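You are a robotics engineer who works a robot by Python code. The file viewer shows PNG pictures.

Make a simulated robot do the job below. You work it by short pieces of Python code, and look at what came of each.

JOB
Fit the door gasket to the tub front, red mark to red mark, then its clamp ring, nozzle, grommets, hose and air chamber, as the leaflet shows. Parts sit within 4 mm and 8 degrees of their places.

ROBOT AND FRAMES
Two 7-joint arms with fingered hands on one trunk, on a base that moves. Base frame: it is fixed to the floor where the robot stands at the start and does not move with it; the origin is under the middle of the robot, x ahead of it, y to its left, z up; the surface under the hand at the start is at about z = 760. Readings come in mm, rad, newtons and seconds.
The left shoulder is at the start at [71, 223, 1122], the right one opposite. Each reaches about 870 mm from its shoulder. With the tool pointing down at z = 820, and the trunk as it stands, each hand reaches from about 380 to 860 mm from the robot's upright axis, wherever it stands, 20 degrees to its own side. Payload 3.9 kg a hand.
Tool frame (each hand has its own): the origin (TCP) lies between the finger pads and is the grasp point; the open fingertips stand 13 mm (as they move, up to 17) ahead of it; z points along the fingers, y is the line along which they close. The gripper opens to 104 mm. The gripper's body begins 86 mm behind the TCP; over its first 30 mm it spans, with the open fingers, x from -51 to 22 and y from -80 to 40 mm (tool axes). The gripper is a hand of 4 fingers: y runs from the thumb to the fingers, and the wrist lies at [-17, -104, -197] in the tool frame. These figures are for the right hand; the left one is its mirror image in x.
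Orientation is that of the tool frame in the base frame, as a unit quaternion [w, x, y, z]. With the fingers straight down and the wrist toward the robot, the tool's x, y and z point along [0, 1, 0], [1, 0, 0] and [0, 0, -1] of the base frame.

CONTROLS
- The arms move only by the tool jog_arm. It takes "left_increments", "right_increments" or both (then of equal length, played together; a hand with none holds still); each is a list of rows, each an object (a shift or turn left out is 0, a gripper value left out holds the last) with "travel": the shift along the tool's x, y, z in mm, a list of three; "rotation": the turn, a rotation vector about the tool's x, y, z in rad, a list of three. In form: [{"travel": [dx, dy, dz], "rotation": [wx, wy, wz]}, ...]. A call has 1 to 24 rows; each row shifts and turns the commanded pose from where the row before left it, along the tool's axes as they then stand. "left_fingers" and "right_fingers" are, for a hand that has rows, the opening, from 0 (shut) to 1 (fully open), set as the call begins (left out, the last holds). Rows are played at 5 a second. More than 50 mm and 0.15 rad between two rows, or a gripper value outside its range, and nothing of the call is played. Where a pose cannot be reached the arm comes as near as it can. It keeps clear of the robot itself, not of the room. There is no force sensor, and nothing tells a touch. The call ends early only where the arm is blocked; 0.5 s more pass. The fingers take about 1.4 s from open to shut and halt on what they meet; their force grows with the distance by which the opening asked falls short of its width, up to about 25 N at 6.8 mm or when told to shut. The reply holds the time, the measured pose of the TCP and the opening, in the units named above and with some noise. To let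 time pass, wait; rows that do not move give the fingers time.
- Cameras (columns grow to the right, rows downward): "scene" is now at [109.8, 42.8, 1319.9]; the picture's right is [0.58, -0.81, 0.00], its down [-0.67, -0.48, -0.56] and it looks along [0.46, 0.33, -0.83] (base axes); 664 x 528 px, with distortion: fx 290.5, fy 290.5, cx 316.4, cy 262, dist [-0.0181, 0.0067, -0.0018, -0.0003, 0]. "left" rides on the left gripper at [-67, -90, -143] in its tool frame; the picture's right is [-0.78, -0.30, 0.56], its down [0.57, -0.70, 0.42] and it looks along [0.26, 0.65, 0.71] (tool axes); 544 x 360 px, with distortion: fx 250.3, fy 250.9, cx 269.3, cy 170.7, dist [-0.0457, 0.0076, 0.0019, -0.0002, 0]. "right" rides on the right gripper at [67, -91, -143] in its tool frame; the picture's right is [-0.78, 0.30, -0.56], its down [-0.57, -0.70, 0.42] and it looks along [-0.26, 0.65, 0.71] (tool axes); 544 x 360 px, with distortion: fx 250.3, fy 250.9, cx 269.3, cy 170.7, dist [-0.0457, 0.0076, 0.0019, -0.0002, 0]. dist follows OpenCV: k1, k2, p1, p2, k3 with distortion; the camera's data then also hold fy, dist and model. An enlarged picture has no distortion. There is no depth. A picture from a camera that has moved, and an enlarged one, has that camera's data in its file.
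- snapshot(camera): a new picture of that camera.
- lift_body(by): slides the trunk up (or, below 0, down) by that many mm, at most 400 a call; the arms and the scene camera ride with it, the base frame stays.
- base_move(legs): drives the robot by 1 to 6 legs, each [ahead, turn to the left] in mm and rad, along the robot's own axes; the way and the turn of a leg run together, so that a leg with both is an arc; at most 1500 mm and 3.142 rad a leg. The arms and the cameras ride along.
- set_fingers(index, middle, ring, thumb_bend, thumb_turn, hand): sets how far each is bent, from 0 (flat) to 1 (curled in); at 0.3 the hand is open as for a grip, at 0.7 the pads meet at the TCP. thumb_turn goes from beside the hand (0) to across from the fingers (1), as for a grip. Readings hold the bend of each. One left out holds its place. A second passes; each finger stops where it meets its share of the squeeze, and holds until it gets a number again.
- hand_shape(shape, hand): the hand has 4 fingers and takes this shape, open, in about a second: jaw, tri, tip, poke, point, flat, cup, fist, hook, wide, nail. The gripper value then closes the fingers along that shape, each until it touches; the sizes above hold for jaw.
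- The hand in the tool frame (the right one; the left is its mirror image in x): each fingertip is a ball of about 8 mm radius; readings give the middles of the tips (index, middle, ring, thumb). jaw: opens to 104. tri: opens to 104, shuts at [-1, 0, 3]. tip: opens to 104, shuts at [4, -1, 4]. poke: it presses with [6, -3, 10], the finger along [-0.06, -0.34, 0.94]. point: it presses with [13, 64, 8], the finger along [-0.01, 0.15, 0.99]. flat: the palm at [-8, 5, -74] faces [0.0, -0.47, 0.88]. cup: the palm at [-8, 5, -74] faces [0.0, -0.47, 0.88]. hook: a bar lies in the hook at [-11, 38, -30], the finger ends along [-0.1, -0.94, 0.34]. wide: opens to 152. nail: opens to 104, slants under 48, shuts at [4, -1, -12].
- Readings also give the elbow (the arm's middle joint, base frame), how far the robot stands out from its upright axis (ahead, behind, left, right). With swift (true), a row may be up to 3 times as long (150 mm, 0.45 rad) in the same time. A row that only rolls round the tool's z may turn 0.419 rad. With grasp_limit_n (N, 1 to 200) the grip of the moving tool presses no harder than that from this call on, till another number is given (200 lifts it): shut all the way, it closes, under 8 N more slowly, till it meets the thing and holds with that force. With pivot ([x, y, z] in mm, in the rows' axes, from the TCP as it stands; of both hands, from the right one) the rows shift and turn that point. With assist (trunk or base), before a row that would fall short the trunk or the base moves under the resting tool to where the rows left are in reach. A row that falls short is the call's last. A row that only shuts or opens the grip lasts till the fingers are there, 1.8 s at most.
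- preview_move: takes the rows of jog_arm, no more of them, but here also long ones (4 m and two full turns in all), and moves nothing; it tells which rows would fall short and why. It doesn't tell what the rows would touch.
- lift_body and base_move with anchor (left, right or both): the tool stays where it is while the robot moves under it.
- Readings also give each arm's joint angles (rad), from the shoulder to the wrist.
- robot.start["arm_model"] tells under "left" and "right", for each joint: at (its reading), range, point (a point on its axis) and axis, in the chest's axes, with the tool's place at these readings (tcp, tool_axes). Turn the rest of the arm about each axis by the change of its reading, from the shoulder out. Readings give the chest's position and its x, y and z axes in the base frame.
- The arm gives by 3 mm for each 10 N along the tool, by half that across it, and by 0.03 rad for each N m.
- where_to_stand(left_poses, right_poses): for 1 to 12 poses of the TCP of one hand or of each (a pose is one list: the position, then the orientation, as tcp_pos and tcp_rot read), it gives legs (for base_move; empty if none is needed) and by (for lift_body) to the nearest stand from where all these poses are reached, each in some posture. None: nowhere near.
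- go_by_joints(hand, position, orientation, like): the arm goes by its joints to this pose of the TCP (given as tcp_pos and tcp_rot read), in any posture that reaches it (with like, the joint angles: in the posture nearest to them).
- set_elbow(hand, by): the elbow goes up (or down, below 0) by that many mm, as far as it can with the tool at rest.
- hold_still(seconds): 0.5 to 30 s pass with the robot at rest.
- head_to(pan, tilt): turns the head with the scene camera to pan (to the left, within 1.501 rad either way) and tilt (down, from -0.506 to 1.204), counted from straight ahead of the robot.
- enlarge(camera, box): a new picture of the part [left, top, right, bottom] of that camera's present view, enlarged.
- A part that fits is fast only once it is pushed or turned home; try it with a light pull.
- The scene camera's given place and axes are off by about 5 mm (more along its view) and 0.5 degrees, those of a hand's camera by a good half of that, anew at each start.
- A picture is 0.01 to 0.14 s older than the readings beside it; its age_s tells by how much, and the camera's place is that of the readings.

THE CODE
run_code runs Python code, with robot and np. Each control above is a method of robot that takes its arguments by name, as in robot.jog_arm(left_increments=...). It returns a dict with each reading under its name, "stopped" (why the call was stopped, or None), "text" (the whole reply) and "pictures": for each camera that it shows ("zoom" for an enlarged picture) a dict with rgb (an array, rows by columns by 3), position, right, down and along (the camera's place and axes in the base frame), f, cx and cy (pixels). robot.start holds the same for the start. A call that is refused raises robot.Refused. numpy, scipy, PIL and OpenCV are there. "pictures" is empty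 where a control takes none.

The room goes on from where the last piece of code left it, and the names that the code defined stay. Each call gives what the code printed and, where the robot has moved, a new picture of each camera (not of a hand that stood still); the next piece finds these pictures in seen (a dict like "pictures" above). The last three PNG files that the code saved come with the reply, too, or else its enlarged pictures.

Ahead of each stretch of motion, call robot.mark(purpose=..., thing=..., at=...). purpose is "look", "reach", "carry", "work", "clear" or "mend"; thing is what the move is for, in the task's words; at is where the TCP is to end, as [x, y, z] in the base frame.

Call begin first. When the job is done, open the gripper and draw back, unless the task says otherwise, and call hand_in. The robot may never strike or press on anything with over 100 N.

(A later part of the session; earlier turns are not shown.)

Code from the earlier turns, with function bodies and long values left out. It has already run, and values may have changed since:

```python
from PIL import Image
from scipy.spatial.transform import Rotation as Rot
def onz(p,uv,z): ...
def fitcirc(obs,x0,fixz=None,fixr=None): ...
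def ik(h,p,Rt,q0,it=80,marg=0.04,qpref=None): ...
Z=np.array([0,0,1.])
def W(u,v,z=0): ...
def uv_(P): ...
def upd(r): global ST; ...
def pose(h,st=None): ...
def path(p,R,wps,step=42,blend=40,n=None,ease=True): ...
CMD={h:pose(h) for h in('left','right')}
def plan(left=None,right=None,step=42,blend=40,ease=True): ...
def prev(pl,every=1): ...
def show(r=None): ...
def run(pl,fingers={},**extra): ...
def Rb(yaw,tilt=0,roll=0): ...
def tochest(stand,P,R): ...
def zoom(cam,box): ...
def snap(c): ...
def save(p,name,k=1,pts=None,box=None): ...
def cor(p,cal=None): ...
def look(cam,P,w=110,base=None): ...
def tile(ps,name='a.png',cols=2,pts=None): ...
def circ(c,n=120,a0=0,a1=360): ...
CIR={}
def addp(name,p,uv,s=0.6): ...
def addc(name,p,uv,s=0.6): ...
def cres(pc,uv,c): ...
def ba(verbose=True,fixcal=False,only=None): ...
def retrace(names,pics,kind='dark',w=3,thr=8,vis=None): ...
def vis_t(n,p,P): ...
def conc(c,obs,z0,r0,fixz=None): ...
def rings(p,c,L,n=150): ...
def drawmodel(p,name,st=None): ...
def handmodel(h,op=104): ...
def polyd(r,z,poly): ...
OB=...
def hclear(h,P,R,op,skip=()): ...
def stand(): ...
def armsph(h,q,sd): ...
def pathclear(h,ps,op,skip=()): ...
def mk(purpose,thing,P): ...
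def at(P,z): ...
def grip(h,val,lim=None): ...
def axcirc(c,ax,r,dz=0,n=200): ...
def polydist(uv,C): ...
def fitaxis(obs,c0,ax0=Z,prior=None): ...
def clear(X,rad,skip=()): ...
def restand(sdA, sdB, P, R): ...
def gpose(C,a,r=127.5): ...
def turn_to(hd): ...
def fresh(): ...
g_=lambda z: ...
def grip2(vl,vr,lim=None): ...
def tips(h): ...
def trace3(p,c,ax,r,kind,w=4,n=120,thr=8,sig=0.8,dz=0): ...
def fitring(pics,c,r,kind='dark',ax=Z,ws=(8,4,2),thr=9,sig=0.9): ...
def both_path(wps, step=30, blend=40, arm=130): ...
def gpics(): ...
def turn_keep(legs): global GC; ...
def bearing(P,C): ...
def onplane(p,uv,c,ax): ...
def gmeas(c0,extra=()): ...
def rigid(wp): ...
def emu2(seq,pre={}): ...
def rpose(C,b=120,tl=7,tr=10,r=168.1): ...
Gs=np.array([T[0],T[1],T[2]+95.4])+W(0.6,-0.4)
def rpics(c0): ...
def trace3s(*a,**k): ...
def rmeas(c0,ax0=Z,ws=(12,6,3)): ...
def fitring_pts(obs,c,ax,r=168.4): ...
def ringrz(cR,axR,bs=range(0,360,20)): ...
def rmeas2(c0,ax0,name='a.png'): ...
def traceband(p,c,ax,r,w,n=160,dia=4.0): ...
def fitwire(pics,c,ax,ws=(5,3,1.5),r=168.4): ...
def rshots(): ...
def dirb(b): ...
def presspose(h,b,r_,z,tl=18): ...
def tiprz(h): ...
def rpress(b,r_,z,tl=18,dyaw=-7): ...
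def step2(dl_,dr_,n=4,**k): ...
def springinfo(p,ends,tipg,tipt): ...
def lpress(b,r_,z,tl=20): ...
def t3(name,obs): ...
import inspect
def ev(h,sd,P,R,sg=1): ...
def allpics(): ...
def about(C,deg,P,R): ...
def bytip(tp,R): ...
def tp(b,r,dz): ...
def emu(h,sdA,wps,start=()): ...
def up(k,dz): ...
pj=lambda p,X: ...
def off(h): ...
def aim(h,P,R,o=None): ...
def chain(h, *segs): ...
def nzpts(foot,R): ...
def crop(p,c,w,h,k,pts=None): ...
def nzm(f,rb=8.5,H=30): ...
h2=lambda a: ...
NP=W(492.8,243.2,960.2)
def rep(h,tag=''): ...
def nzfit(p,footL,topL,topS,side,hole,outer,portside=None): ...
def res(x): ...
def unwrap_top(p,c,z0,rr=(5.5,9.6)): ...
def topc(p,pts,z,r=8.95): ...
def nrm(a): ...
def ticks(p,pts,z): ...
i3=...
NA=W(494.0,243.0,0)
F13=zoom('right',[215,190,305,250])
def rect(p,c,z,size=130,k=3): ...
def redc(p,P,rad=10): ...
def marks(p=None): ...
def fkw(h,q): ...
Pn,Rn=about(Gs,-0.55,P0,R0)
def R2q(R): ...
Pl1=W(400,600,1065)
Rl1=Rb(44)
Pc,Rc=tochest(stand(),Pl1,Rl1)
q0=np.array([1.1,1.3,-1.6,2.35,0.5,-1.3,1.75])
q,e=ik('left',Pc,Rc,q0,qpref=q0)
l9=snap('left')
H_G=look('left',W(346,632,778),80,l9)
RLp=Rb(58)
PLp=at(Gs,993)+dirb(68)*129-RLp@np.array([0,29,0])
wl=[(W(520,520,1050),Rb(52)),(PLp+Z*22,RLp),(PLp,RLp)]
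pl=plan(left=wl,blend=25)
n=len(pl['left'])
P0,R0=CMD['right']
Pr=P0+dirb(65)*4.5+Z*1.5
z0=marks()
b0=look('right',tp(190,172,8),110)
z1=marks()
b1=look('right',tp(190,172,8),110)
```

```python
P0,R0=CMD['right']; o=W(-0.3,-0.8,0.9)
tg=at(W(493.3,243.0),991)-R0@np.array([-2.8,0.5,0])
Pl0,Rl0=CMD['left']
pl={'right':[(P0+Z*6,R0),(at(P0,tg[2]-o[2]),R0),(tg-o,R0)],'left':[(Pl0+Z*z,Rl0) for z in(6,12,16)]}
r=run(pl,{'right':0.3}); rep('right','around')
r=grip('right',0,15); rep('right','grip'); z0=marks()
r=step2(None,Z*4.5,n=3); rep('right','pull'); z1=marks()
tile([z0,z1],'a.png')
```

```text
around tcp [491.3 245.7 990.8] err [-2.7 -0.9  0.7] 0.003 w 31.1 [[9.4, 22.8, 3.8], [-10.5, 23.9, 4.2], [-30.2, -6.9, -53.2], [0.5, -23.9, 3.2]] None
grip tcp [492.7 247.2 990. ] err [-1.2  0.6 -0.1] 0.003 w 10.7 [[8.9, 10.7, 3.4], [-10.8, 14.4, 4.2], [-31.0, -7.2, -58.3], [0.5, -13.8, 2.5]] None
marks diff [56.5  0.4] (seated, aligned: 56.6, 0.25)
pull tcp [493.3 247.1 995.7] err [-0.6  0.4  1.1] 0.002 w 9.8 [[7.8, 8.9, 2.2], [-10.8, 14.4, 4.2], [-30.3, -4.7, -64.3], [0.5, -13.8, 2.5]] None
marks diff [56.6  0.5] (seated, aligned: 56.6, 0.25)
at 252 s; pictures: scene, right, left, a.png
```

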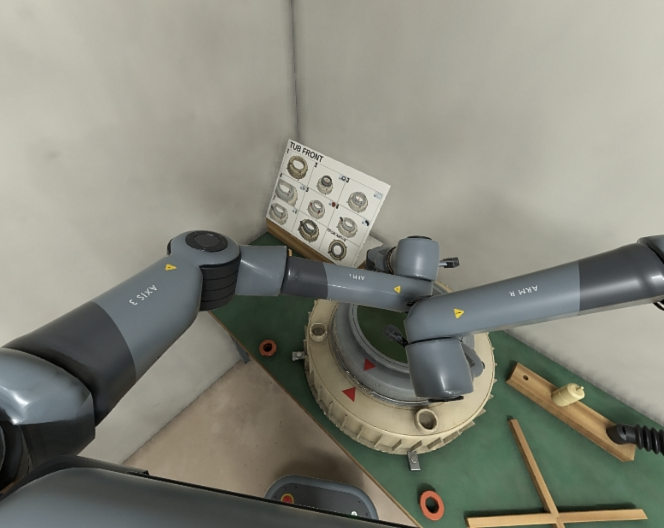

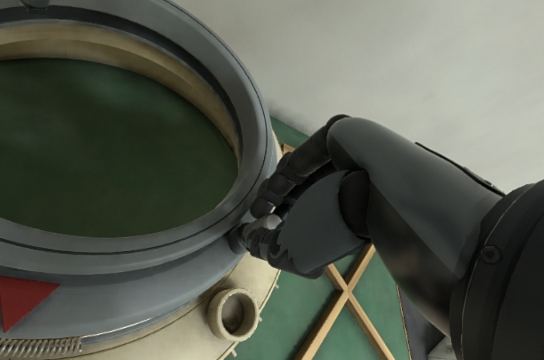

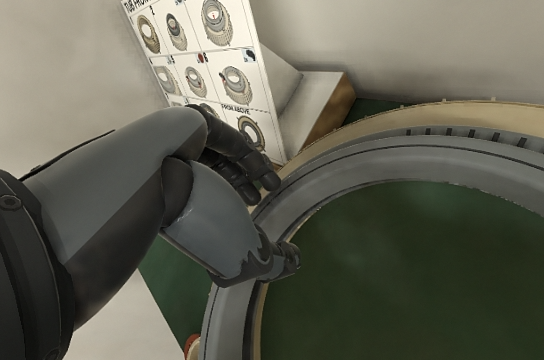

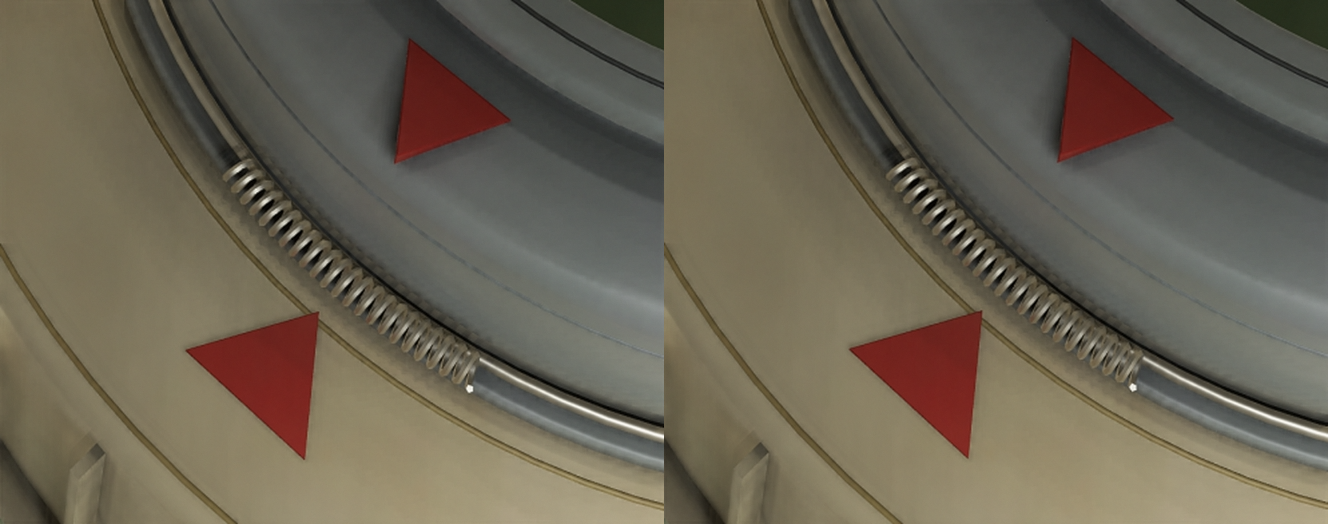

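```python
F17=zoom('right',[215,190,305,250]); save(F17,'a.png',2,pj(F17,circ(np.r_[NP,10.5],40)))
```

```text
at 252 s; pictures: a.png
```

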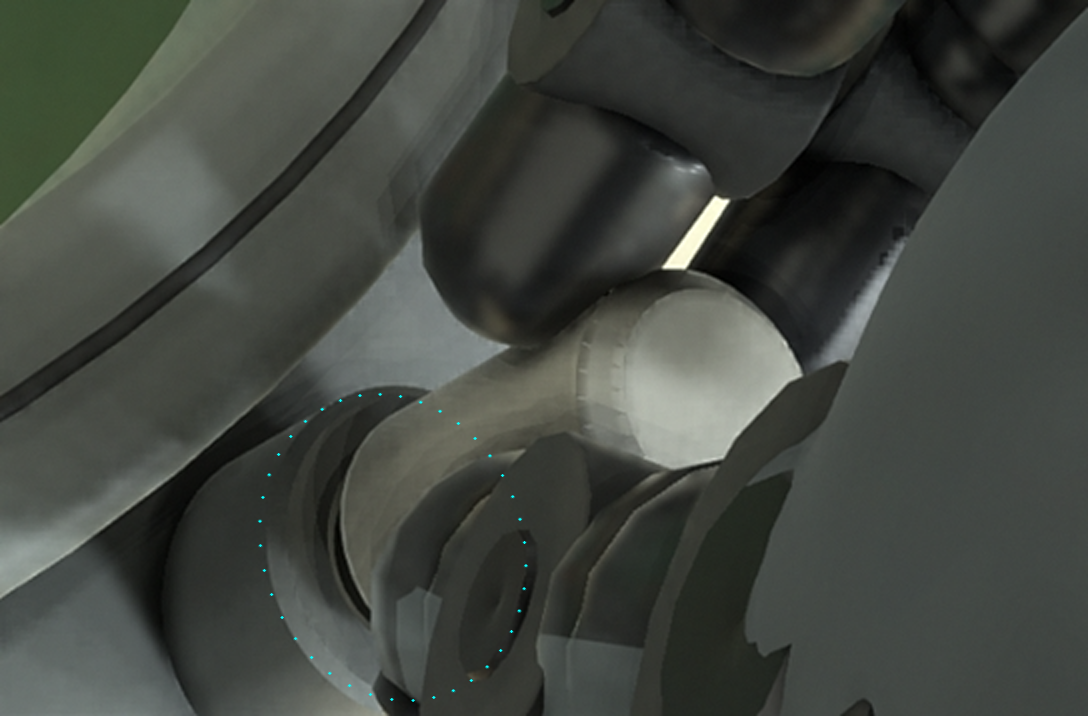

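```python
mk('work','nozzle',pose('right')[0]-Z*6)
BX=[228,205,288,245]
P0,R0=CMD['right']
r=run({'right':[(P0-Z*z,R0) for z in(3,6,9,12,13.5,13.5)]}); rep('right','press'); K=[zoom('right',BX)]
r=step2(None,Z*8,n=3); rep('right','unloaded'); K.append(zoom('right',BX))
r=step2(None,Z*2,n=1); rep('right','+2'); K.append(zoom('right',BX)); marks()
tile(K,'a.png')
```

```text
press tcp [494.  248.1 988. ] err [0.1 1.5 6.9] 0.006 w 10.1 [[7.8, 8.9, 2.2], [-10.4, 13.1, 3.5], [-30.3, -4.7, -64.3], [0.5, -13.8, 2.5]] None
unloaded tcp [493.1 246.7 990.4] err [-0.8  0.1  1.3] 0.002 w 9.4 [[7.8, 8.9, 2.2], [-11.2, 14.8, 4.2], [-30.3, -4.7, -64.3], [0.5, -13.8, 2.5]] None
+2 tcp [493.1 246.6 990.8] err [-0.8 -0.  -0.3] 0.002 w 8.9 [[8.6, 8.2, 4.7], [-11.2, 14.8, 4.2], [-30.3, -4.7, -64.3], [0.5, -13.8, 2.5]] None
marks diff [56.5  0.5] (seated, aligned: 56.6, 0.25)
at 255 s; pictures: scene, right, a.png
```

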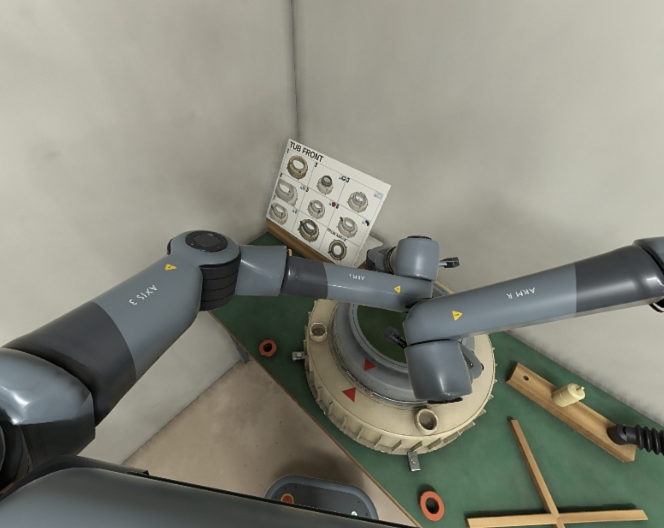

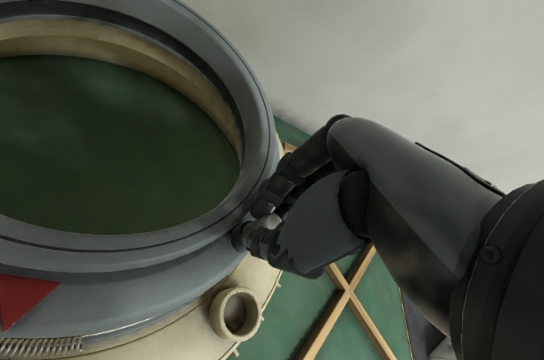

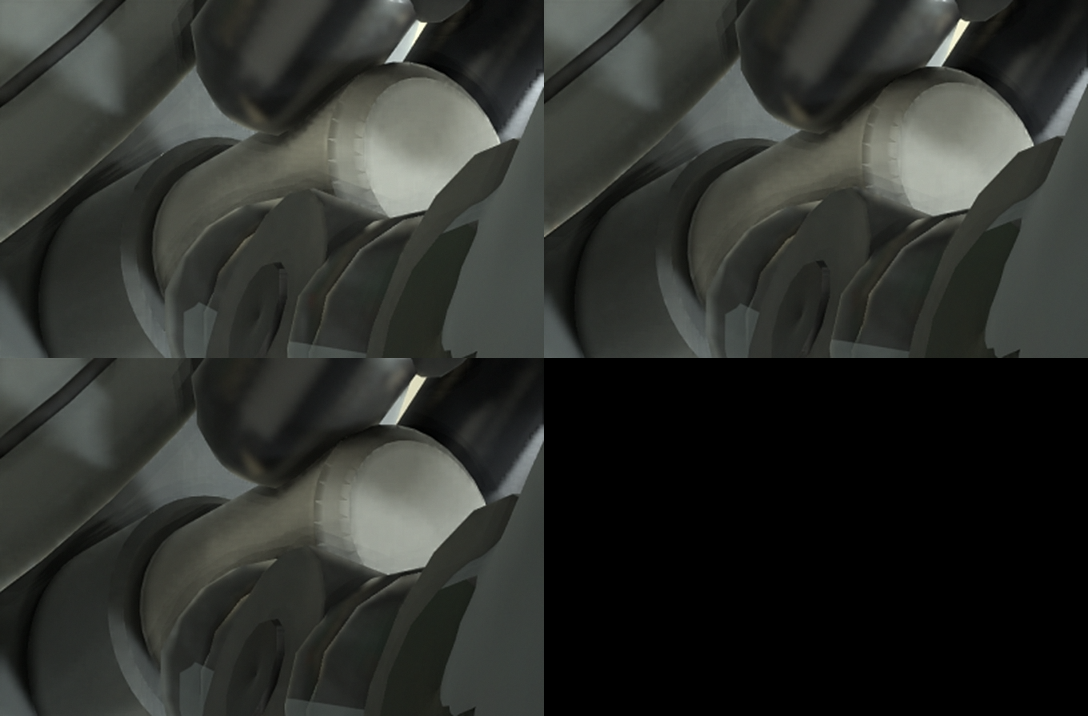

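```python
r=step2(None,Z*1.6,n=1); rep('right','+3.6'); K=K[:3]+[zoom('right',BX)]; marks()
tile(K,'a.png')
```

```text
+3.6 tcp [492.6 247.5 993.4] err [-1.3  0.9  0.7] 0.002 w 9.5 [[7.8, 8.9, 3.1], [-11.2, 14.8, 4.2], [-30.3, -4.7, -64.3], [0.1, -13.0, 2.8]] None
marks diff [56.5  0.4] (seated, aligned: 56.6, 0.25)
at 256 s; pictures: scene, right, a.png
```

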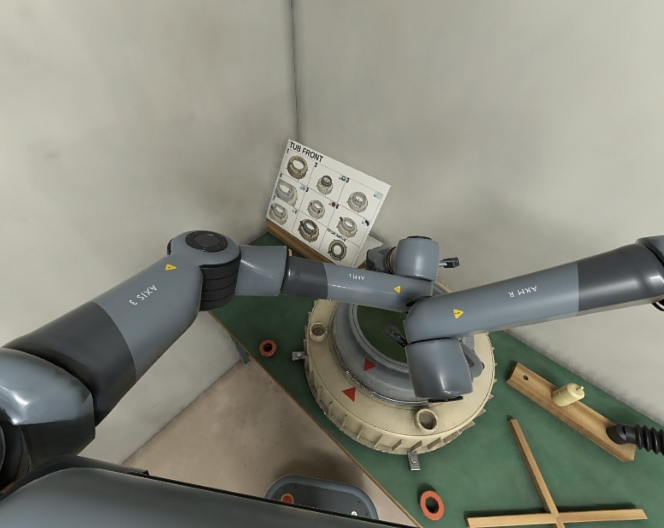

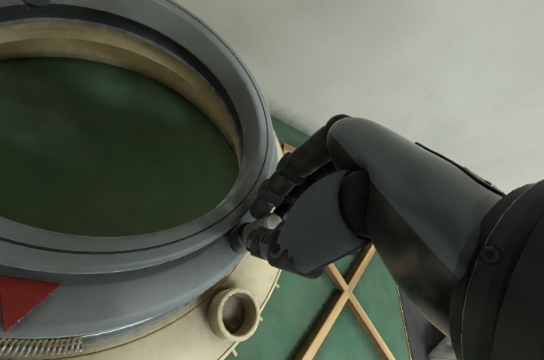

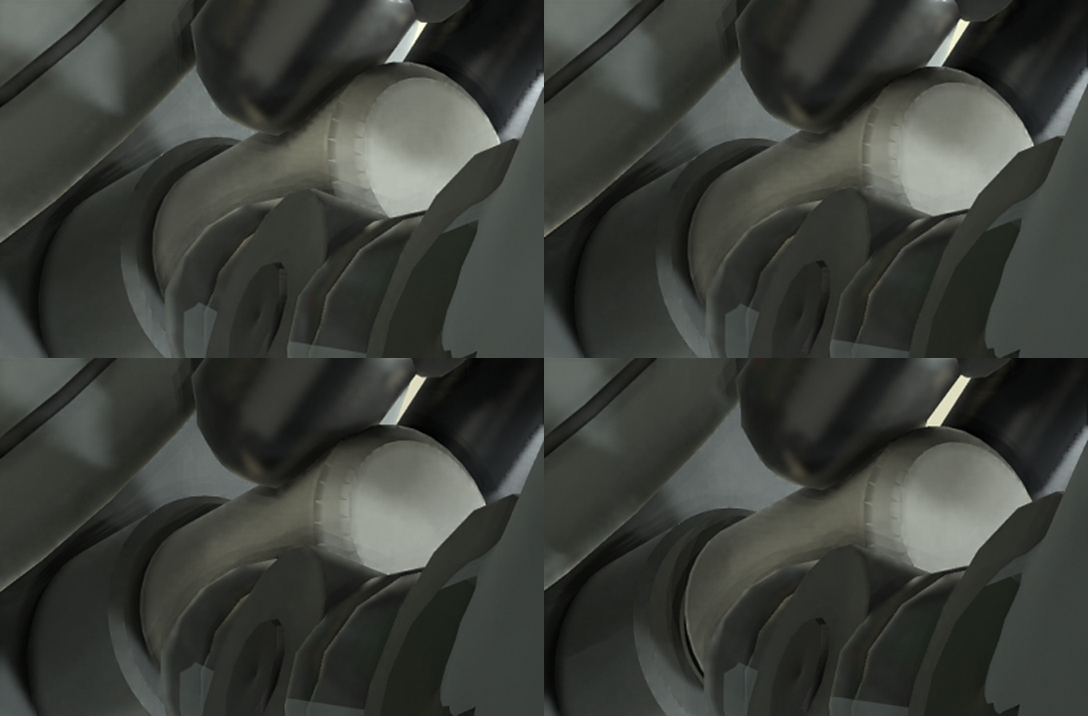

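```python
pts=(np.array([(885,440),(868,468),(862,500),(864,530),(930,426),(975,435),(1010,465),(1030,497)])-[544,358])*2+0.5
i4,c4=ticks(K[3],pts,994)
i5,c5=ticks(F13,[(600,278),(570,300),(550,335),(542,385),(550,440),(575,490),(640,267),(690,278),(740,315),(772,370)],990.5)
Image.fromarray(np.r_[i3,i5[180:],i4[180:]]).save('a.png')
```

```text
at 256 s; pictures: a.png
```

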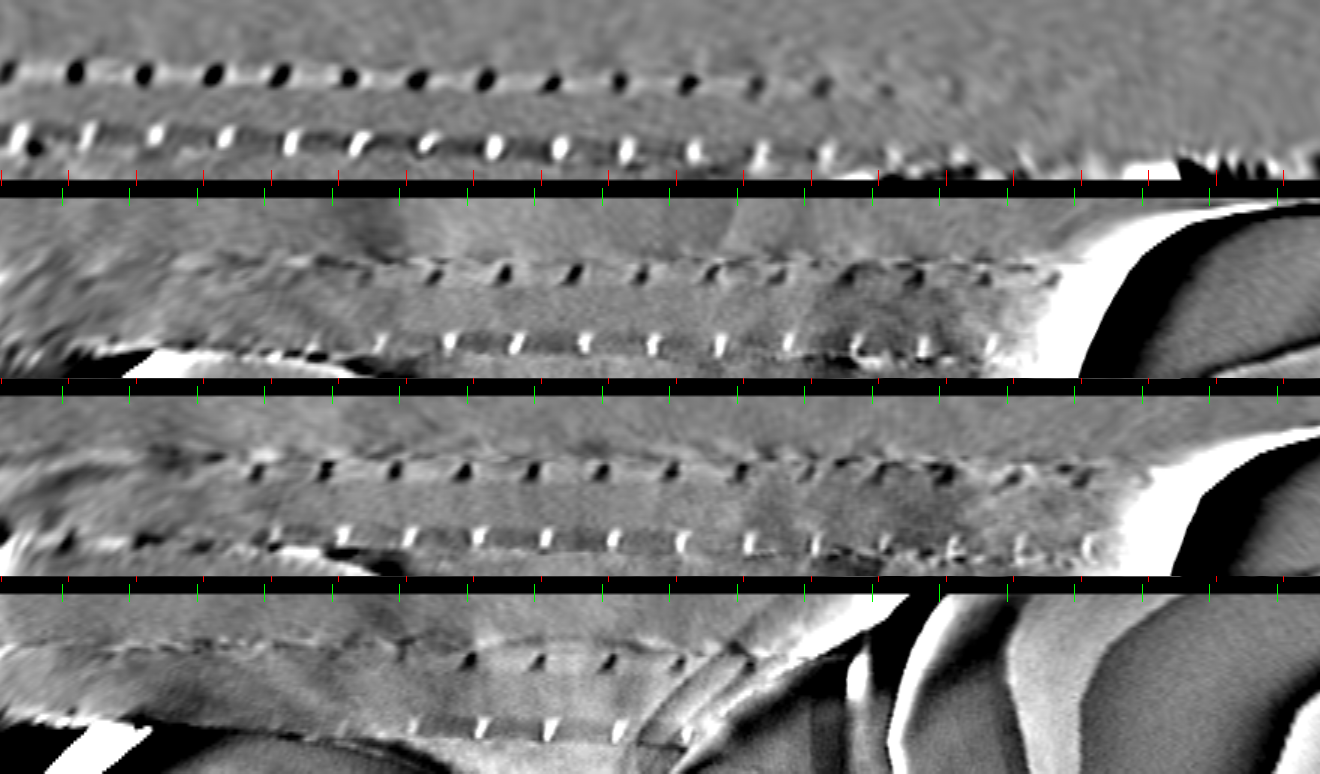

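```python
P0,R0=CMD['right']
r=run({'right':[(P0-Z*z,R0) for z in(3,6,9,11.5,11.5,8,4.8)]}); rep('right','pressed, eased'); K1=zoom('right',BX)
r=grip('right',0.3); rep('right','open'); K2=zoom('right',BX)
pc=cor(H_G); print(uv_(onz(pc,np.array([268,184.]),783)).round(1))
GRp=W(347.4,113.1,0); GLp=W(345.7,632.6,0)
RGr=Rb(-70,0,4); RGl=Rb(50,0,0); gt=np.array([-1.0,-1.0,0])
P0,R0=CMD['right']; Pl0,Rl0=CMD['left']
wr=[(P0+Z*40,R0),(W(440,180,1020),Rb(-40,0,2)),(W(365,120,930),Rb(-66,0,4)),(at(GRp,850)-RGr@gt,RGr),(at(GRp,815)-RGr@gt,RGr)]
wl=[(Pl0+Z*35,Rl0),(W(480,560,1030),Rb(54)),(W(365,625,930),RGl),(at(GLp,850)-RGl@(gt*[-1,1,1]),RGl),(at(GLp,815)-RGl@(gt*[-1,1,1]),RGl)]
pl=plan(left=wl,right=wr,blend=30); print(len(pl['left']),prev(pl).split('\n')[0],pathclear('left',wl,68),pathclear('right',wr,68))
tile([K1,K2],'a.png')
```

```text
pressed, eased tcp [493.4 247.4 989. ] err [-0.5  0.8  1.1] 0.0 w 9.5 [[6.5, 7.9, 2.8], [-11.3, 13.3, 4.0], [-30.3, -4.7, -64.3], [0.1, -13.0, 2.8]] None
open tcp [493.8 245.4 988.8] err [-0.2 -1.2  0.9] 0.003 w 30.8 [[9.3, 23.1, 4.1], [-11.0, 23.5, 4.2], [-30.4, -7.5, -53.9], [0.3, -26.0, 3.2]] None
[345.7 631.3 783. ]
13 every row is in reach 14.6 4.5
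at 259 s; pictures: scene, right, a.png
```

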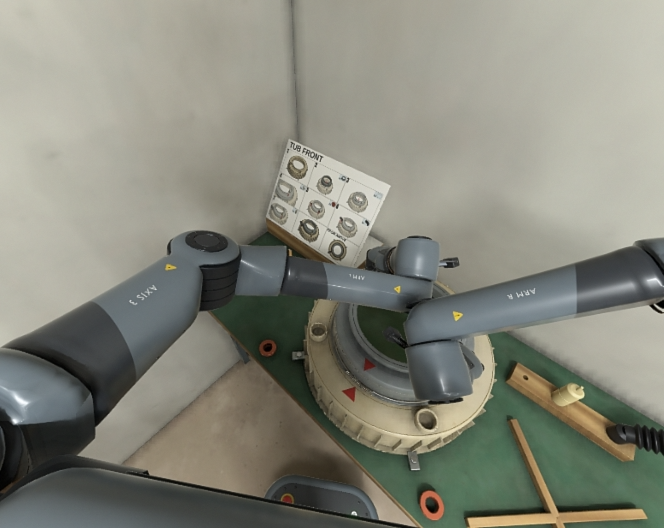

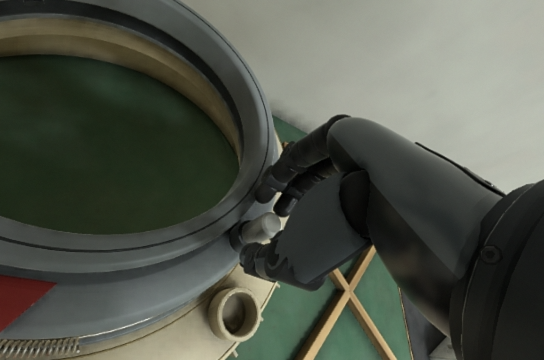

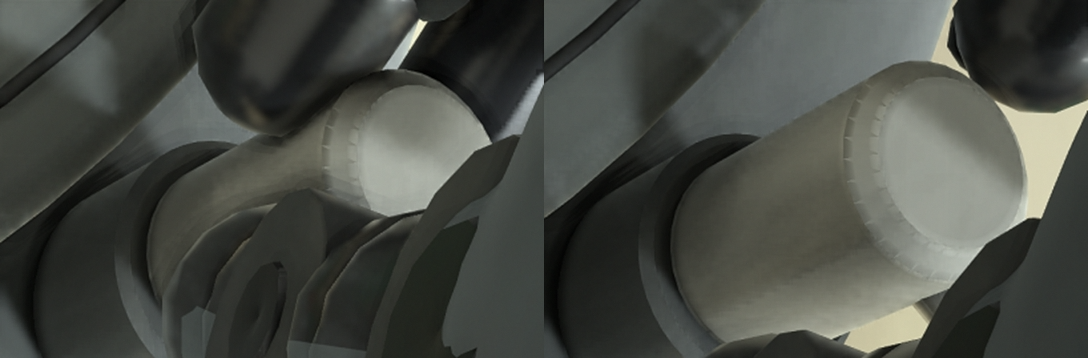

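```python
GLp=W(345.7,632.0,0)
wr[0]=(P0+Z*48,R0)
pl=plan(left=wl,right=wr,blend=28)
mk('reach','grommets',at(GRp,782))
r=run(pl,{'left':0.66,'right':0.66}); rep('left'); rep('right')
s9=snap('scene'); r9=snap('right'); l9=snap('left')
Nz=look('scene',W(485,232,975),44,s9); a=look('right',at(GRp,783),170,r9); b=look('left',at(GLp,783),170,l9)
spt=np.array([at(NA,984.5)+dirb(235.4)*t for t in range(0,33,4)])
tile([Nz,a,b],'a.png',2,[pj(Nz,spt),pj(a,circ(np.r_[at(GRp,783),13.6],30)),pj(b,circ(np.r_[at(GLp,783),13.6],30))]); marks(s9)
```

```text
tcp [349.2 631.7 812.6] err [ 2.1 -1.  -2.4] 0.004 w 68.0 [[-10.4, 42.0, 4.0], [10.9, 42.1, 4.1], [29.6, -7.4, -54.6], [0.0, -42.7, 2.9]] None
 tcp [350.  112.3 814.7] err [ 1.4 -0.2 -0.4] 0.004 w 68.8 [[11.5, 42.2, 3.4], [-11.2, 41.7, 4.6], [-30.4, -7.5, -53.9], [-0.7, -43.7, 3.4]] None
marks diff [56.6  0.4] (seated, aligned: 56.6, 0.25)
at 262 s; pictures: scene, right, left, a.png
```

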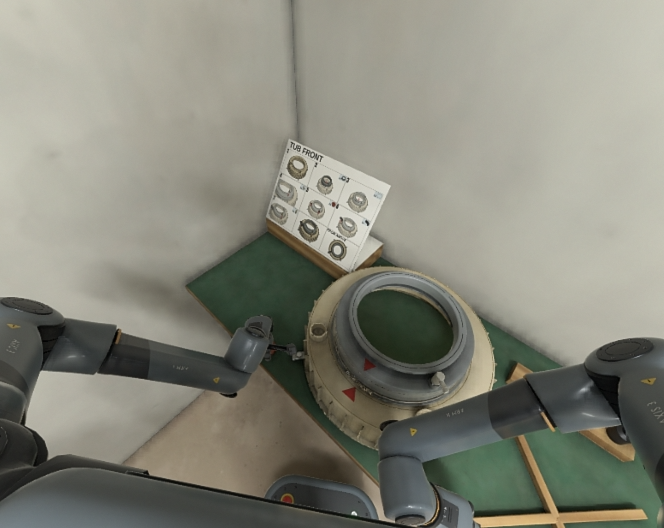

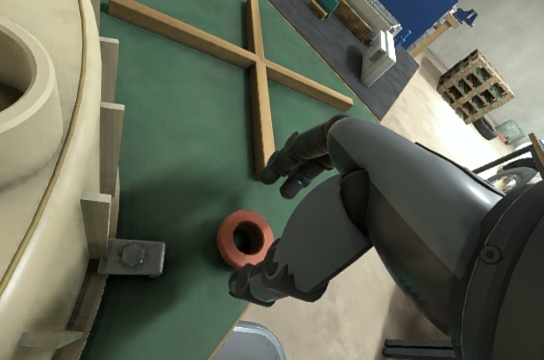

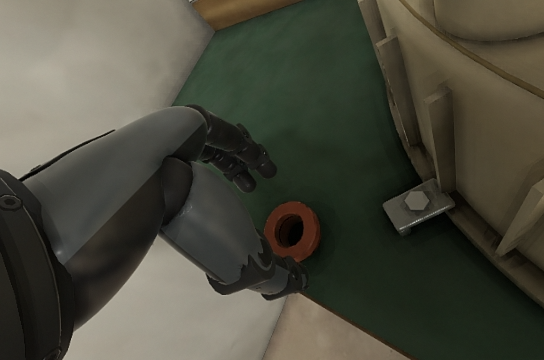

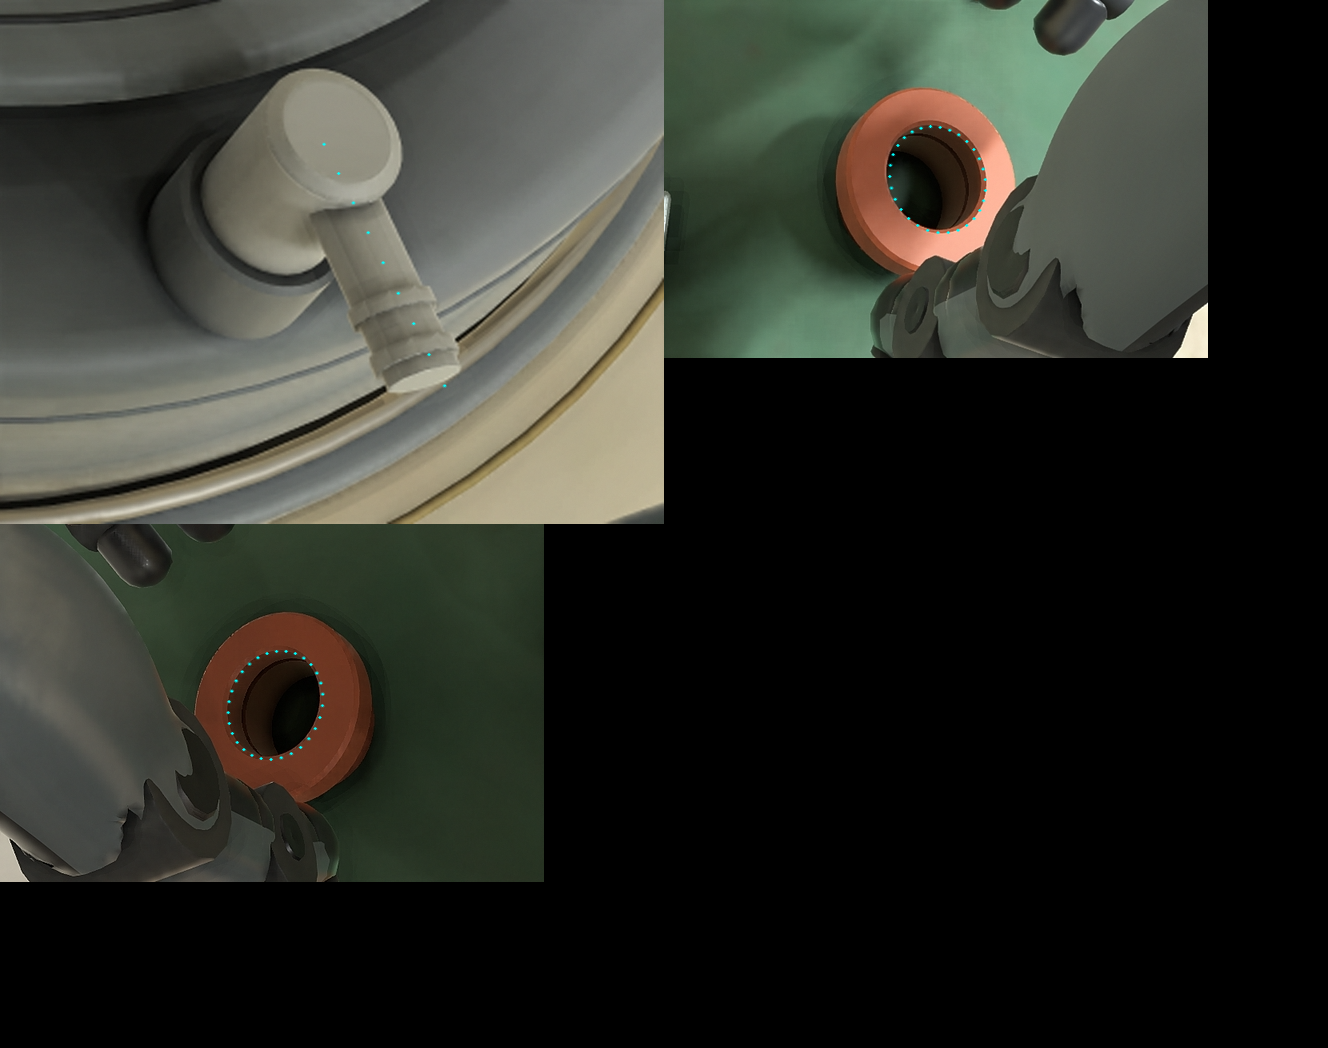

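```python
pc=cor(Nz)
tc=onz(pc,np.array([337,127.]),990.5); ec=onz(pc,np.array([422,380.]),984.3); print(uv_(tc).round(1),uv_(ec).round(1),(bearing(ec,tc)%360).round(1),np.hypot(*(ec-tc)[:2]).round(1))
for e in([(311,213),(350,314)],[(386,204),(426,286)]):
    a_,b_=onz(pc,np.array(e,float),984.5); print(round(bearing(b_,a_)%360,1))
for h,G,R,g in(('right',GRp,RGr,gt),('left',GLp,RGl,gt*[-1,1,1])):
    S=handmodel(h,68)
    for z in(815,782): print(h,z,{k:round(v) for k,v in clear(S[:,:3]@R.T+at(G,z)-R@g,S[:,3]).items() if v<60})
print(uv_(onz(cor(a),np.array([935-664,176.]),783)).round(1),uv_(onz(cor(b),np.array([273,703-524.]),783)).round(1))
```

```text
[494.  243.1 990.5] [474.6 219.1 984.3] 231.1 30.9
229.4
234.5
right 815 {'tub': 56}
right 782 {'tub': 42, 'pR': 41}
left 815 {}
left 782 {'tub': 49}
[348.4 113.6 783. ] [345.7 632.1 783. ]
at 262 s; pictures: none, as the robot has not moved
```

```python
GRp=W(348.0,113.4,0)
tR=at(GRp,782.5)-RGr@gt; tL=at(GLp,782.5)-RGl@(gt*[-1,1,1])
pl={'right':path(*CMD['right'],[aim('right',tR,RGr)],n=3),'left':path(*CMD['left'],[aim('left',tL,RGl)],n=3)}
r=run(pl); rep('left'); rep('right'); eL=pose('left')[0]-tL; eR=pose('right')[0]-tR; print(eL.round(1),eR.round(1))
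if max(np.abs(eL).max(),np.abs(eR).max())>1.8:
    r=step2(-eL*0.8,-eR*0.8,n=1); print((pose('left')[0]-tL).round(1),(pose('right')[0]-tR).round(1))
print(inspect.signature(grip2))
```

```text
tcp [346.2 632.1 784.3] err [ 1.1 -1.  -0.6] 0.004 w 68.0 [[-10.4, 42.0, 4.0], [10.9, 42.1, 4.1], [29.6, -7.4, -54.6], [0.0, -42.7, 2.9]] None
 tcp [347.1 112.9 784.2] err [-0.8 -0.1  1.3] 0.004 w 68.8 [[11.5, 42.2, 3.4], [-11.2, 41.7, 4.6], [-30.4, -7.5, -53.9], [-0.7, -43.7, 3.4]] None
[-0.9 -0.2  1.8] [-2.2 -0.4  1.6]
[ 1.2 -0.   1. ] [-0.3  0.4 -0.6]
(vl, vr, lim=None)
at 264 s; pictures: scene, right, left
```

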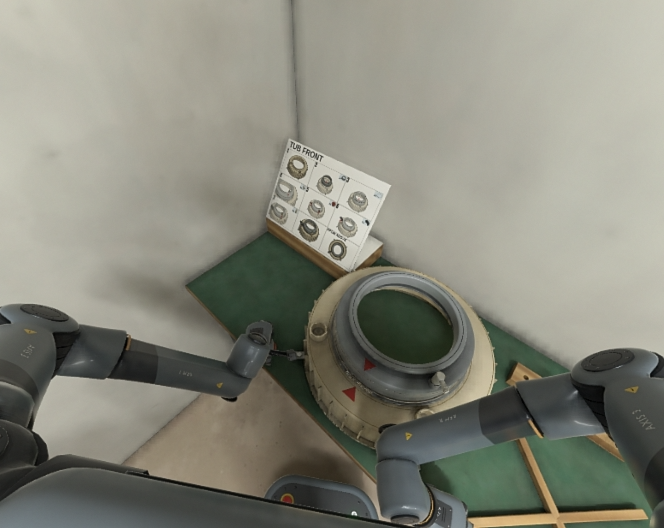

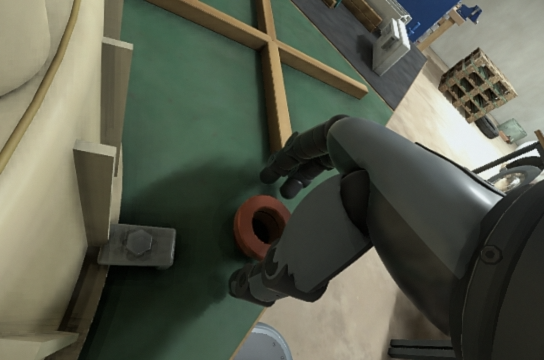

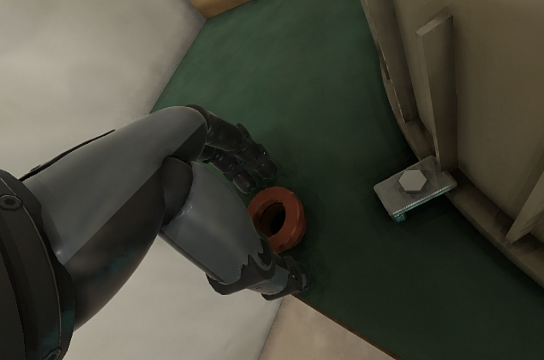

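```python
r=grip2(0,0,11); rep('left'); rep('right')
GB={'right':[215,175,335,275],'left':[209,175,329,275]}
gR0=zoom('right',GB['right']); gL0=zoom('left',GB['left'])
tile([gR0,gL0],'a.png',2,[pj(gR0,np.r_[circ(np.r_[at(GRp,783),13.6],30),circ(np.r_[at(GRp,783),23],40)]),pj(gL0,np.r_[circ(np.r_[at(GLp,783),13.6],30),circ(np.r_[at(GLp,783),23],40)])])
```

```text
tcp [348.1 631.9 783.6] err [ 2.3 -1.2  0.1] 0.004 w 38.9 [[-9.3, 26.9, 4.6], [10.9, 26.4, 3.8], [29.7, -6.8, -60.8], [0.0, -30.3, 3.3]] None
 tcp [349.  113.4 782. ] err [-0.7  0.5  0.4] 0.004 w 40.2 [[8.5, 26.5, 3.9], [-10.8, 26.3, 3.7], [-29.8, -6.0, -59.5], [-0.2, -32.6, 2.8]] None
at 266 s; pictures: scene, right, left, a.png
```

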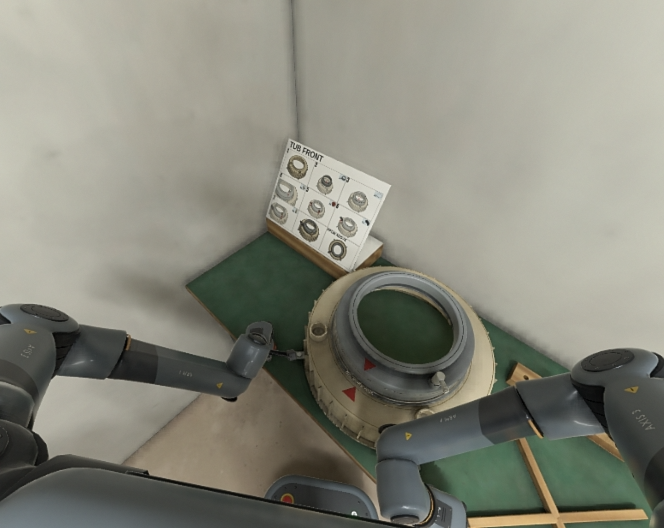

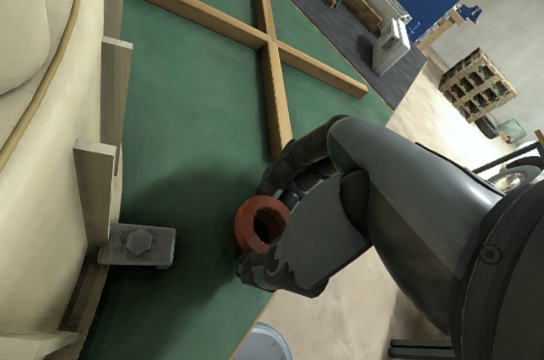

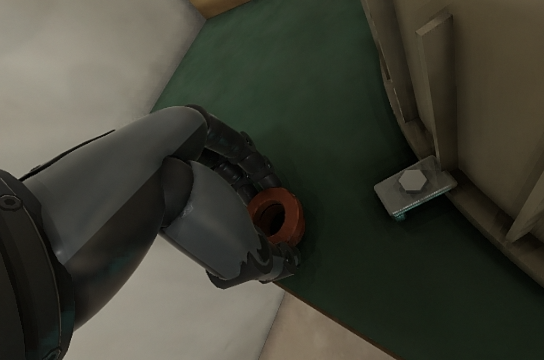

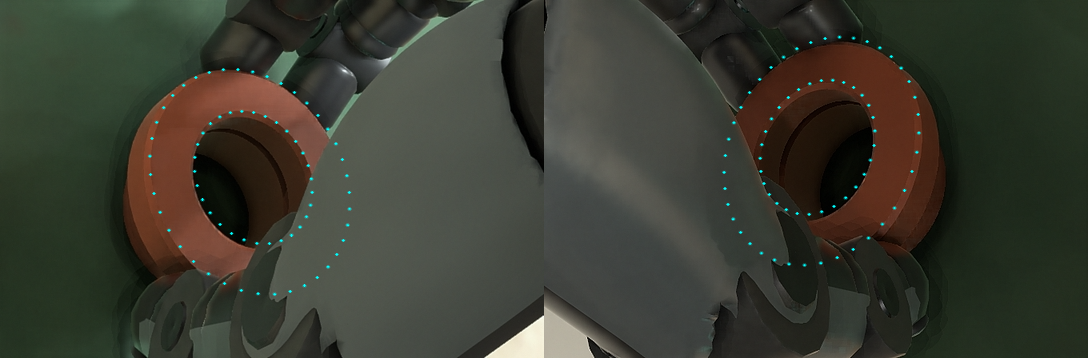

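```python
PRt=W(440.3,213.9,901.5); PLt=W(440.0,522.6,901.0)
GT={}
for h,G,p,uv in(('right',GRp,gR0,(254,179)),('left',GLp,gL0,(272,151))):
    P,R=pose(h); c=onz(cor(p),np.array(uv,float),783); GT[h]=R.T@(c-P); print(h,uv_(c).round(1),GT[h].round(1))
W_={}
for h,G,Pt in(('right',GRp,PRt),('left',GLp,PLt)):
    P0,R0=CMD[h]; o=off(h); hov=Pt+Z*(24+12)-R0@GT[h]-o
    W_[h]=[(P0+Z*110,R0),(at(P0*0.62+hov*0.38,962),R0),(hov+Z*16,R0),(hov,R0)]
pl=plan(left=W_['left'],right=W_['right'],blend=22,step=38); print(len(pl['left']),prev(pl).split('\n')[0],pathclear('left',W_['left'],42),pathclear('right',W_['right'],42))
OB['noz']=(at(NA,0)[:2],[(-1,955),(-1,991),(9,991),(9,955)]); OB['spout']=((at(NA,0)+dirb(232)*26)[:2],[(-1,978),(-1,991),(6.5,991),(6.5,978)])
S=handmodel('right',42); Pf,Rf=W_['right'][-1]
print([min(clear(S[:,:3]@Rf.T+Pf+Z*dz,S[:,3],('tub','pR','pL','gasket')).values()).round(1) for dz in(20,0,-15,-30)])
mk('carry','grommets',PRt+Z*8)
r=run(pl); rep('left'); rep('right')
gR1=zoom('right',[190,170,330,300]); gL1=zoom('left',[214,170,354,300])
def gpts(h):
    P,R=pose(h); c=P+R@GT[h]; Pt=PRt if h=='right' else PLt
    return np.r_[circ(np.r_[c,13.6],30),circ(np.r_[c-Z*24,17.3],30),circ(np.r_[Pt,21.5],50)]
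save(gR1,'a.png',2,pj(gR1,gpts('right'))); save(gL1,'b.png',2,pj(gL1,gpts('left')))
```

```text
right [347.5 114.2 783. ] [-1.  -1.2 -1.1]
left [344.6 631.1 783. ] [ 2.1 -2.8  0.6]
9 every row is in reach 24.6 21.6
[np.float64(26.9), np.float64(25.0), np.float64(20.0), np.float64(13.7)]
 tcp [441.  522.7 936.7] err [-0.2 -1.9 -0.8] 0.004 w 38.1 [[-9.0, 25.9, 4.3], [10.9, 26.4, 3.8], [29.9, -4.7, -63.4], [0.0, -30.3, 3.3]] None
 tcp [441.4 214.  936.8] err [-1.1  1.4  0.7] 0.004 w 39.6 [[8.5, 26.5, 3.9], [-10.8, 26.3, 3.7], [-29.4, -4.0, -63.9], [-0.3, -30.7, 2.6]] None
at 268 s; pictures: scene, right, left, a.png, b.png
```

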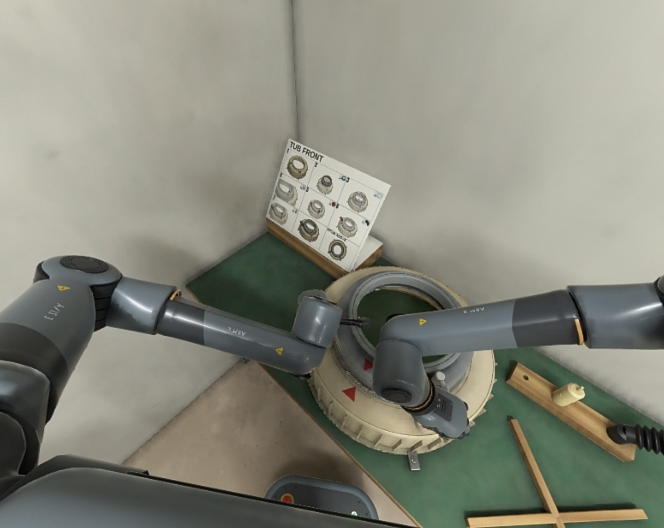

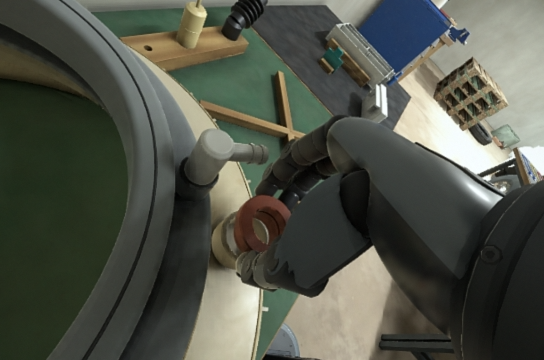

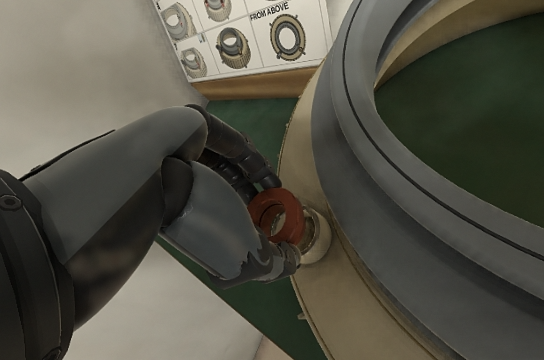

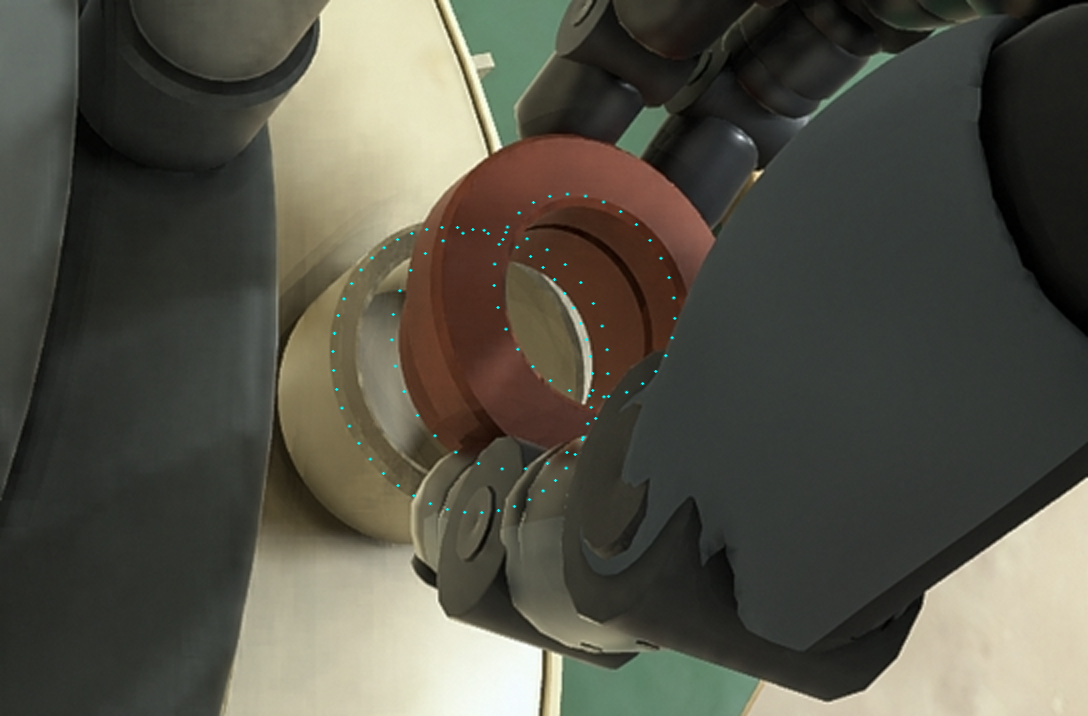

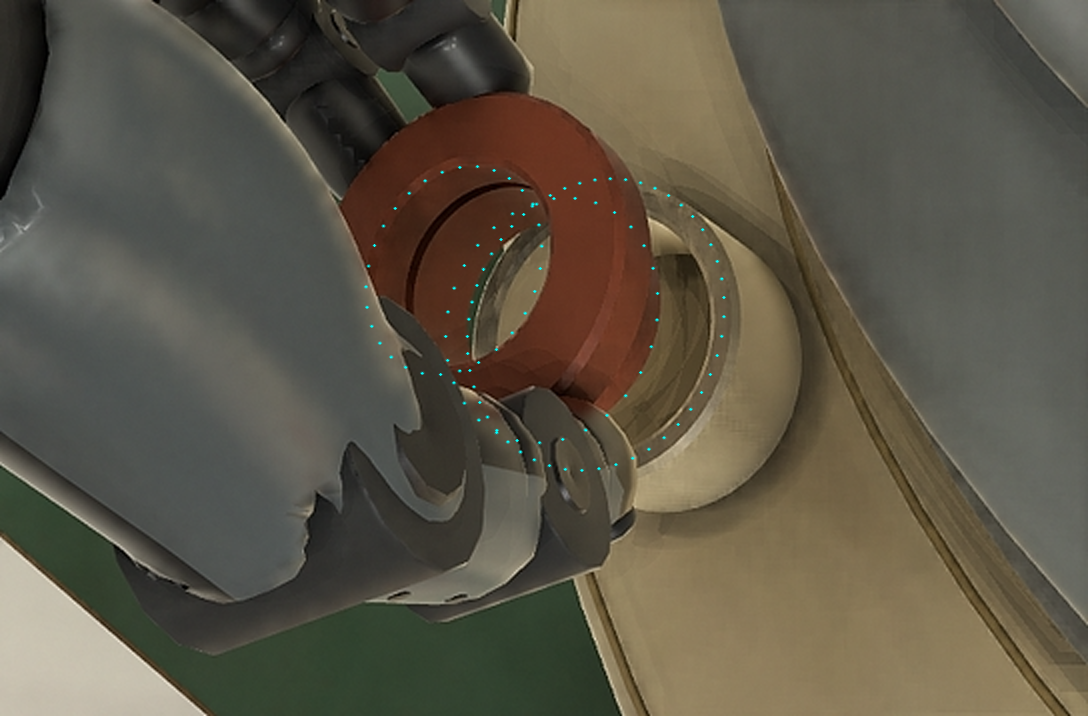

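```python
COR={}
for h,p,stem,hole,port,Pt in(('right',gR1,[(405,290),(400,335),(404,375),(420,415),(445,445)],[(512,240),(506,290),(515,335),(540,375),(580,404)],[(357,330),(357,365),(370,410),(400,450),(425,468),(375,290),(400,265),(560,290),(578,335),(584,385)],PRt),
   ('left',gL1,[(657,280),(658,320),(648,360),(625,395)],[(549,215),(548,265),(530,315),(500,348)],[(690,240),(708,280),(711,330),(698,380),(670,420),(640,448),(540,245),(512,280),(498,330)],PLt)):
    P,R=pose(h); c=P+R@GT[h]; pc=cor(p)
    cs=fitcirc([(pc,h2(stem))],np.r_[c,17.3],fixz=c[2]-23.5,fixr=17.3)[0]; ch=fitcirc([(pc,h2(hole))],np.r_[c,13.6],fixz=c[2],fixr=13.6)[0]
    cp_=fitcirc([(pc,h2(port))],np.r_[Pt,18],fixz=Pt[2]-0.5)[0]
    print(h,'pred',uv_(c).round(1),'stem',uv_(cs[:3]).round(1),'hole',uv_(ch[:3]).round(1),'port',uv_(cp_[:3]).round(1),cp_[3].round(1))
    COR[h]=at(cp_,0)-at(0.6*cs[:2]+0.4*ch[:2],0); print(uv_(COR[h]).round(1))
Nz2=look('right',at(NA,982)+dirb(232)*12,120); save(Nz2,'a.png',2,pj(Nz2,spt))
```

```text
right pred [439.9 214.8 937.8] stem [438.9 214.8 914.3] hole [438.  214.8 937.8] port [439.8 212.1 901. ] 19.0
[ 1.3 -2.7  0. ]
left pred [437.5 521.9 936.1] stem [437.8 521.5 912.6] hole [438.8 520.9 936.1] port [439.3 520.4 900.5] 18.0
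[ 1.2 -0.9  0. ]
at 268 s; pictures: a.png
```

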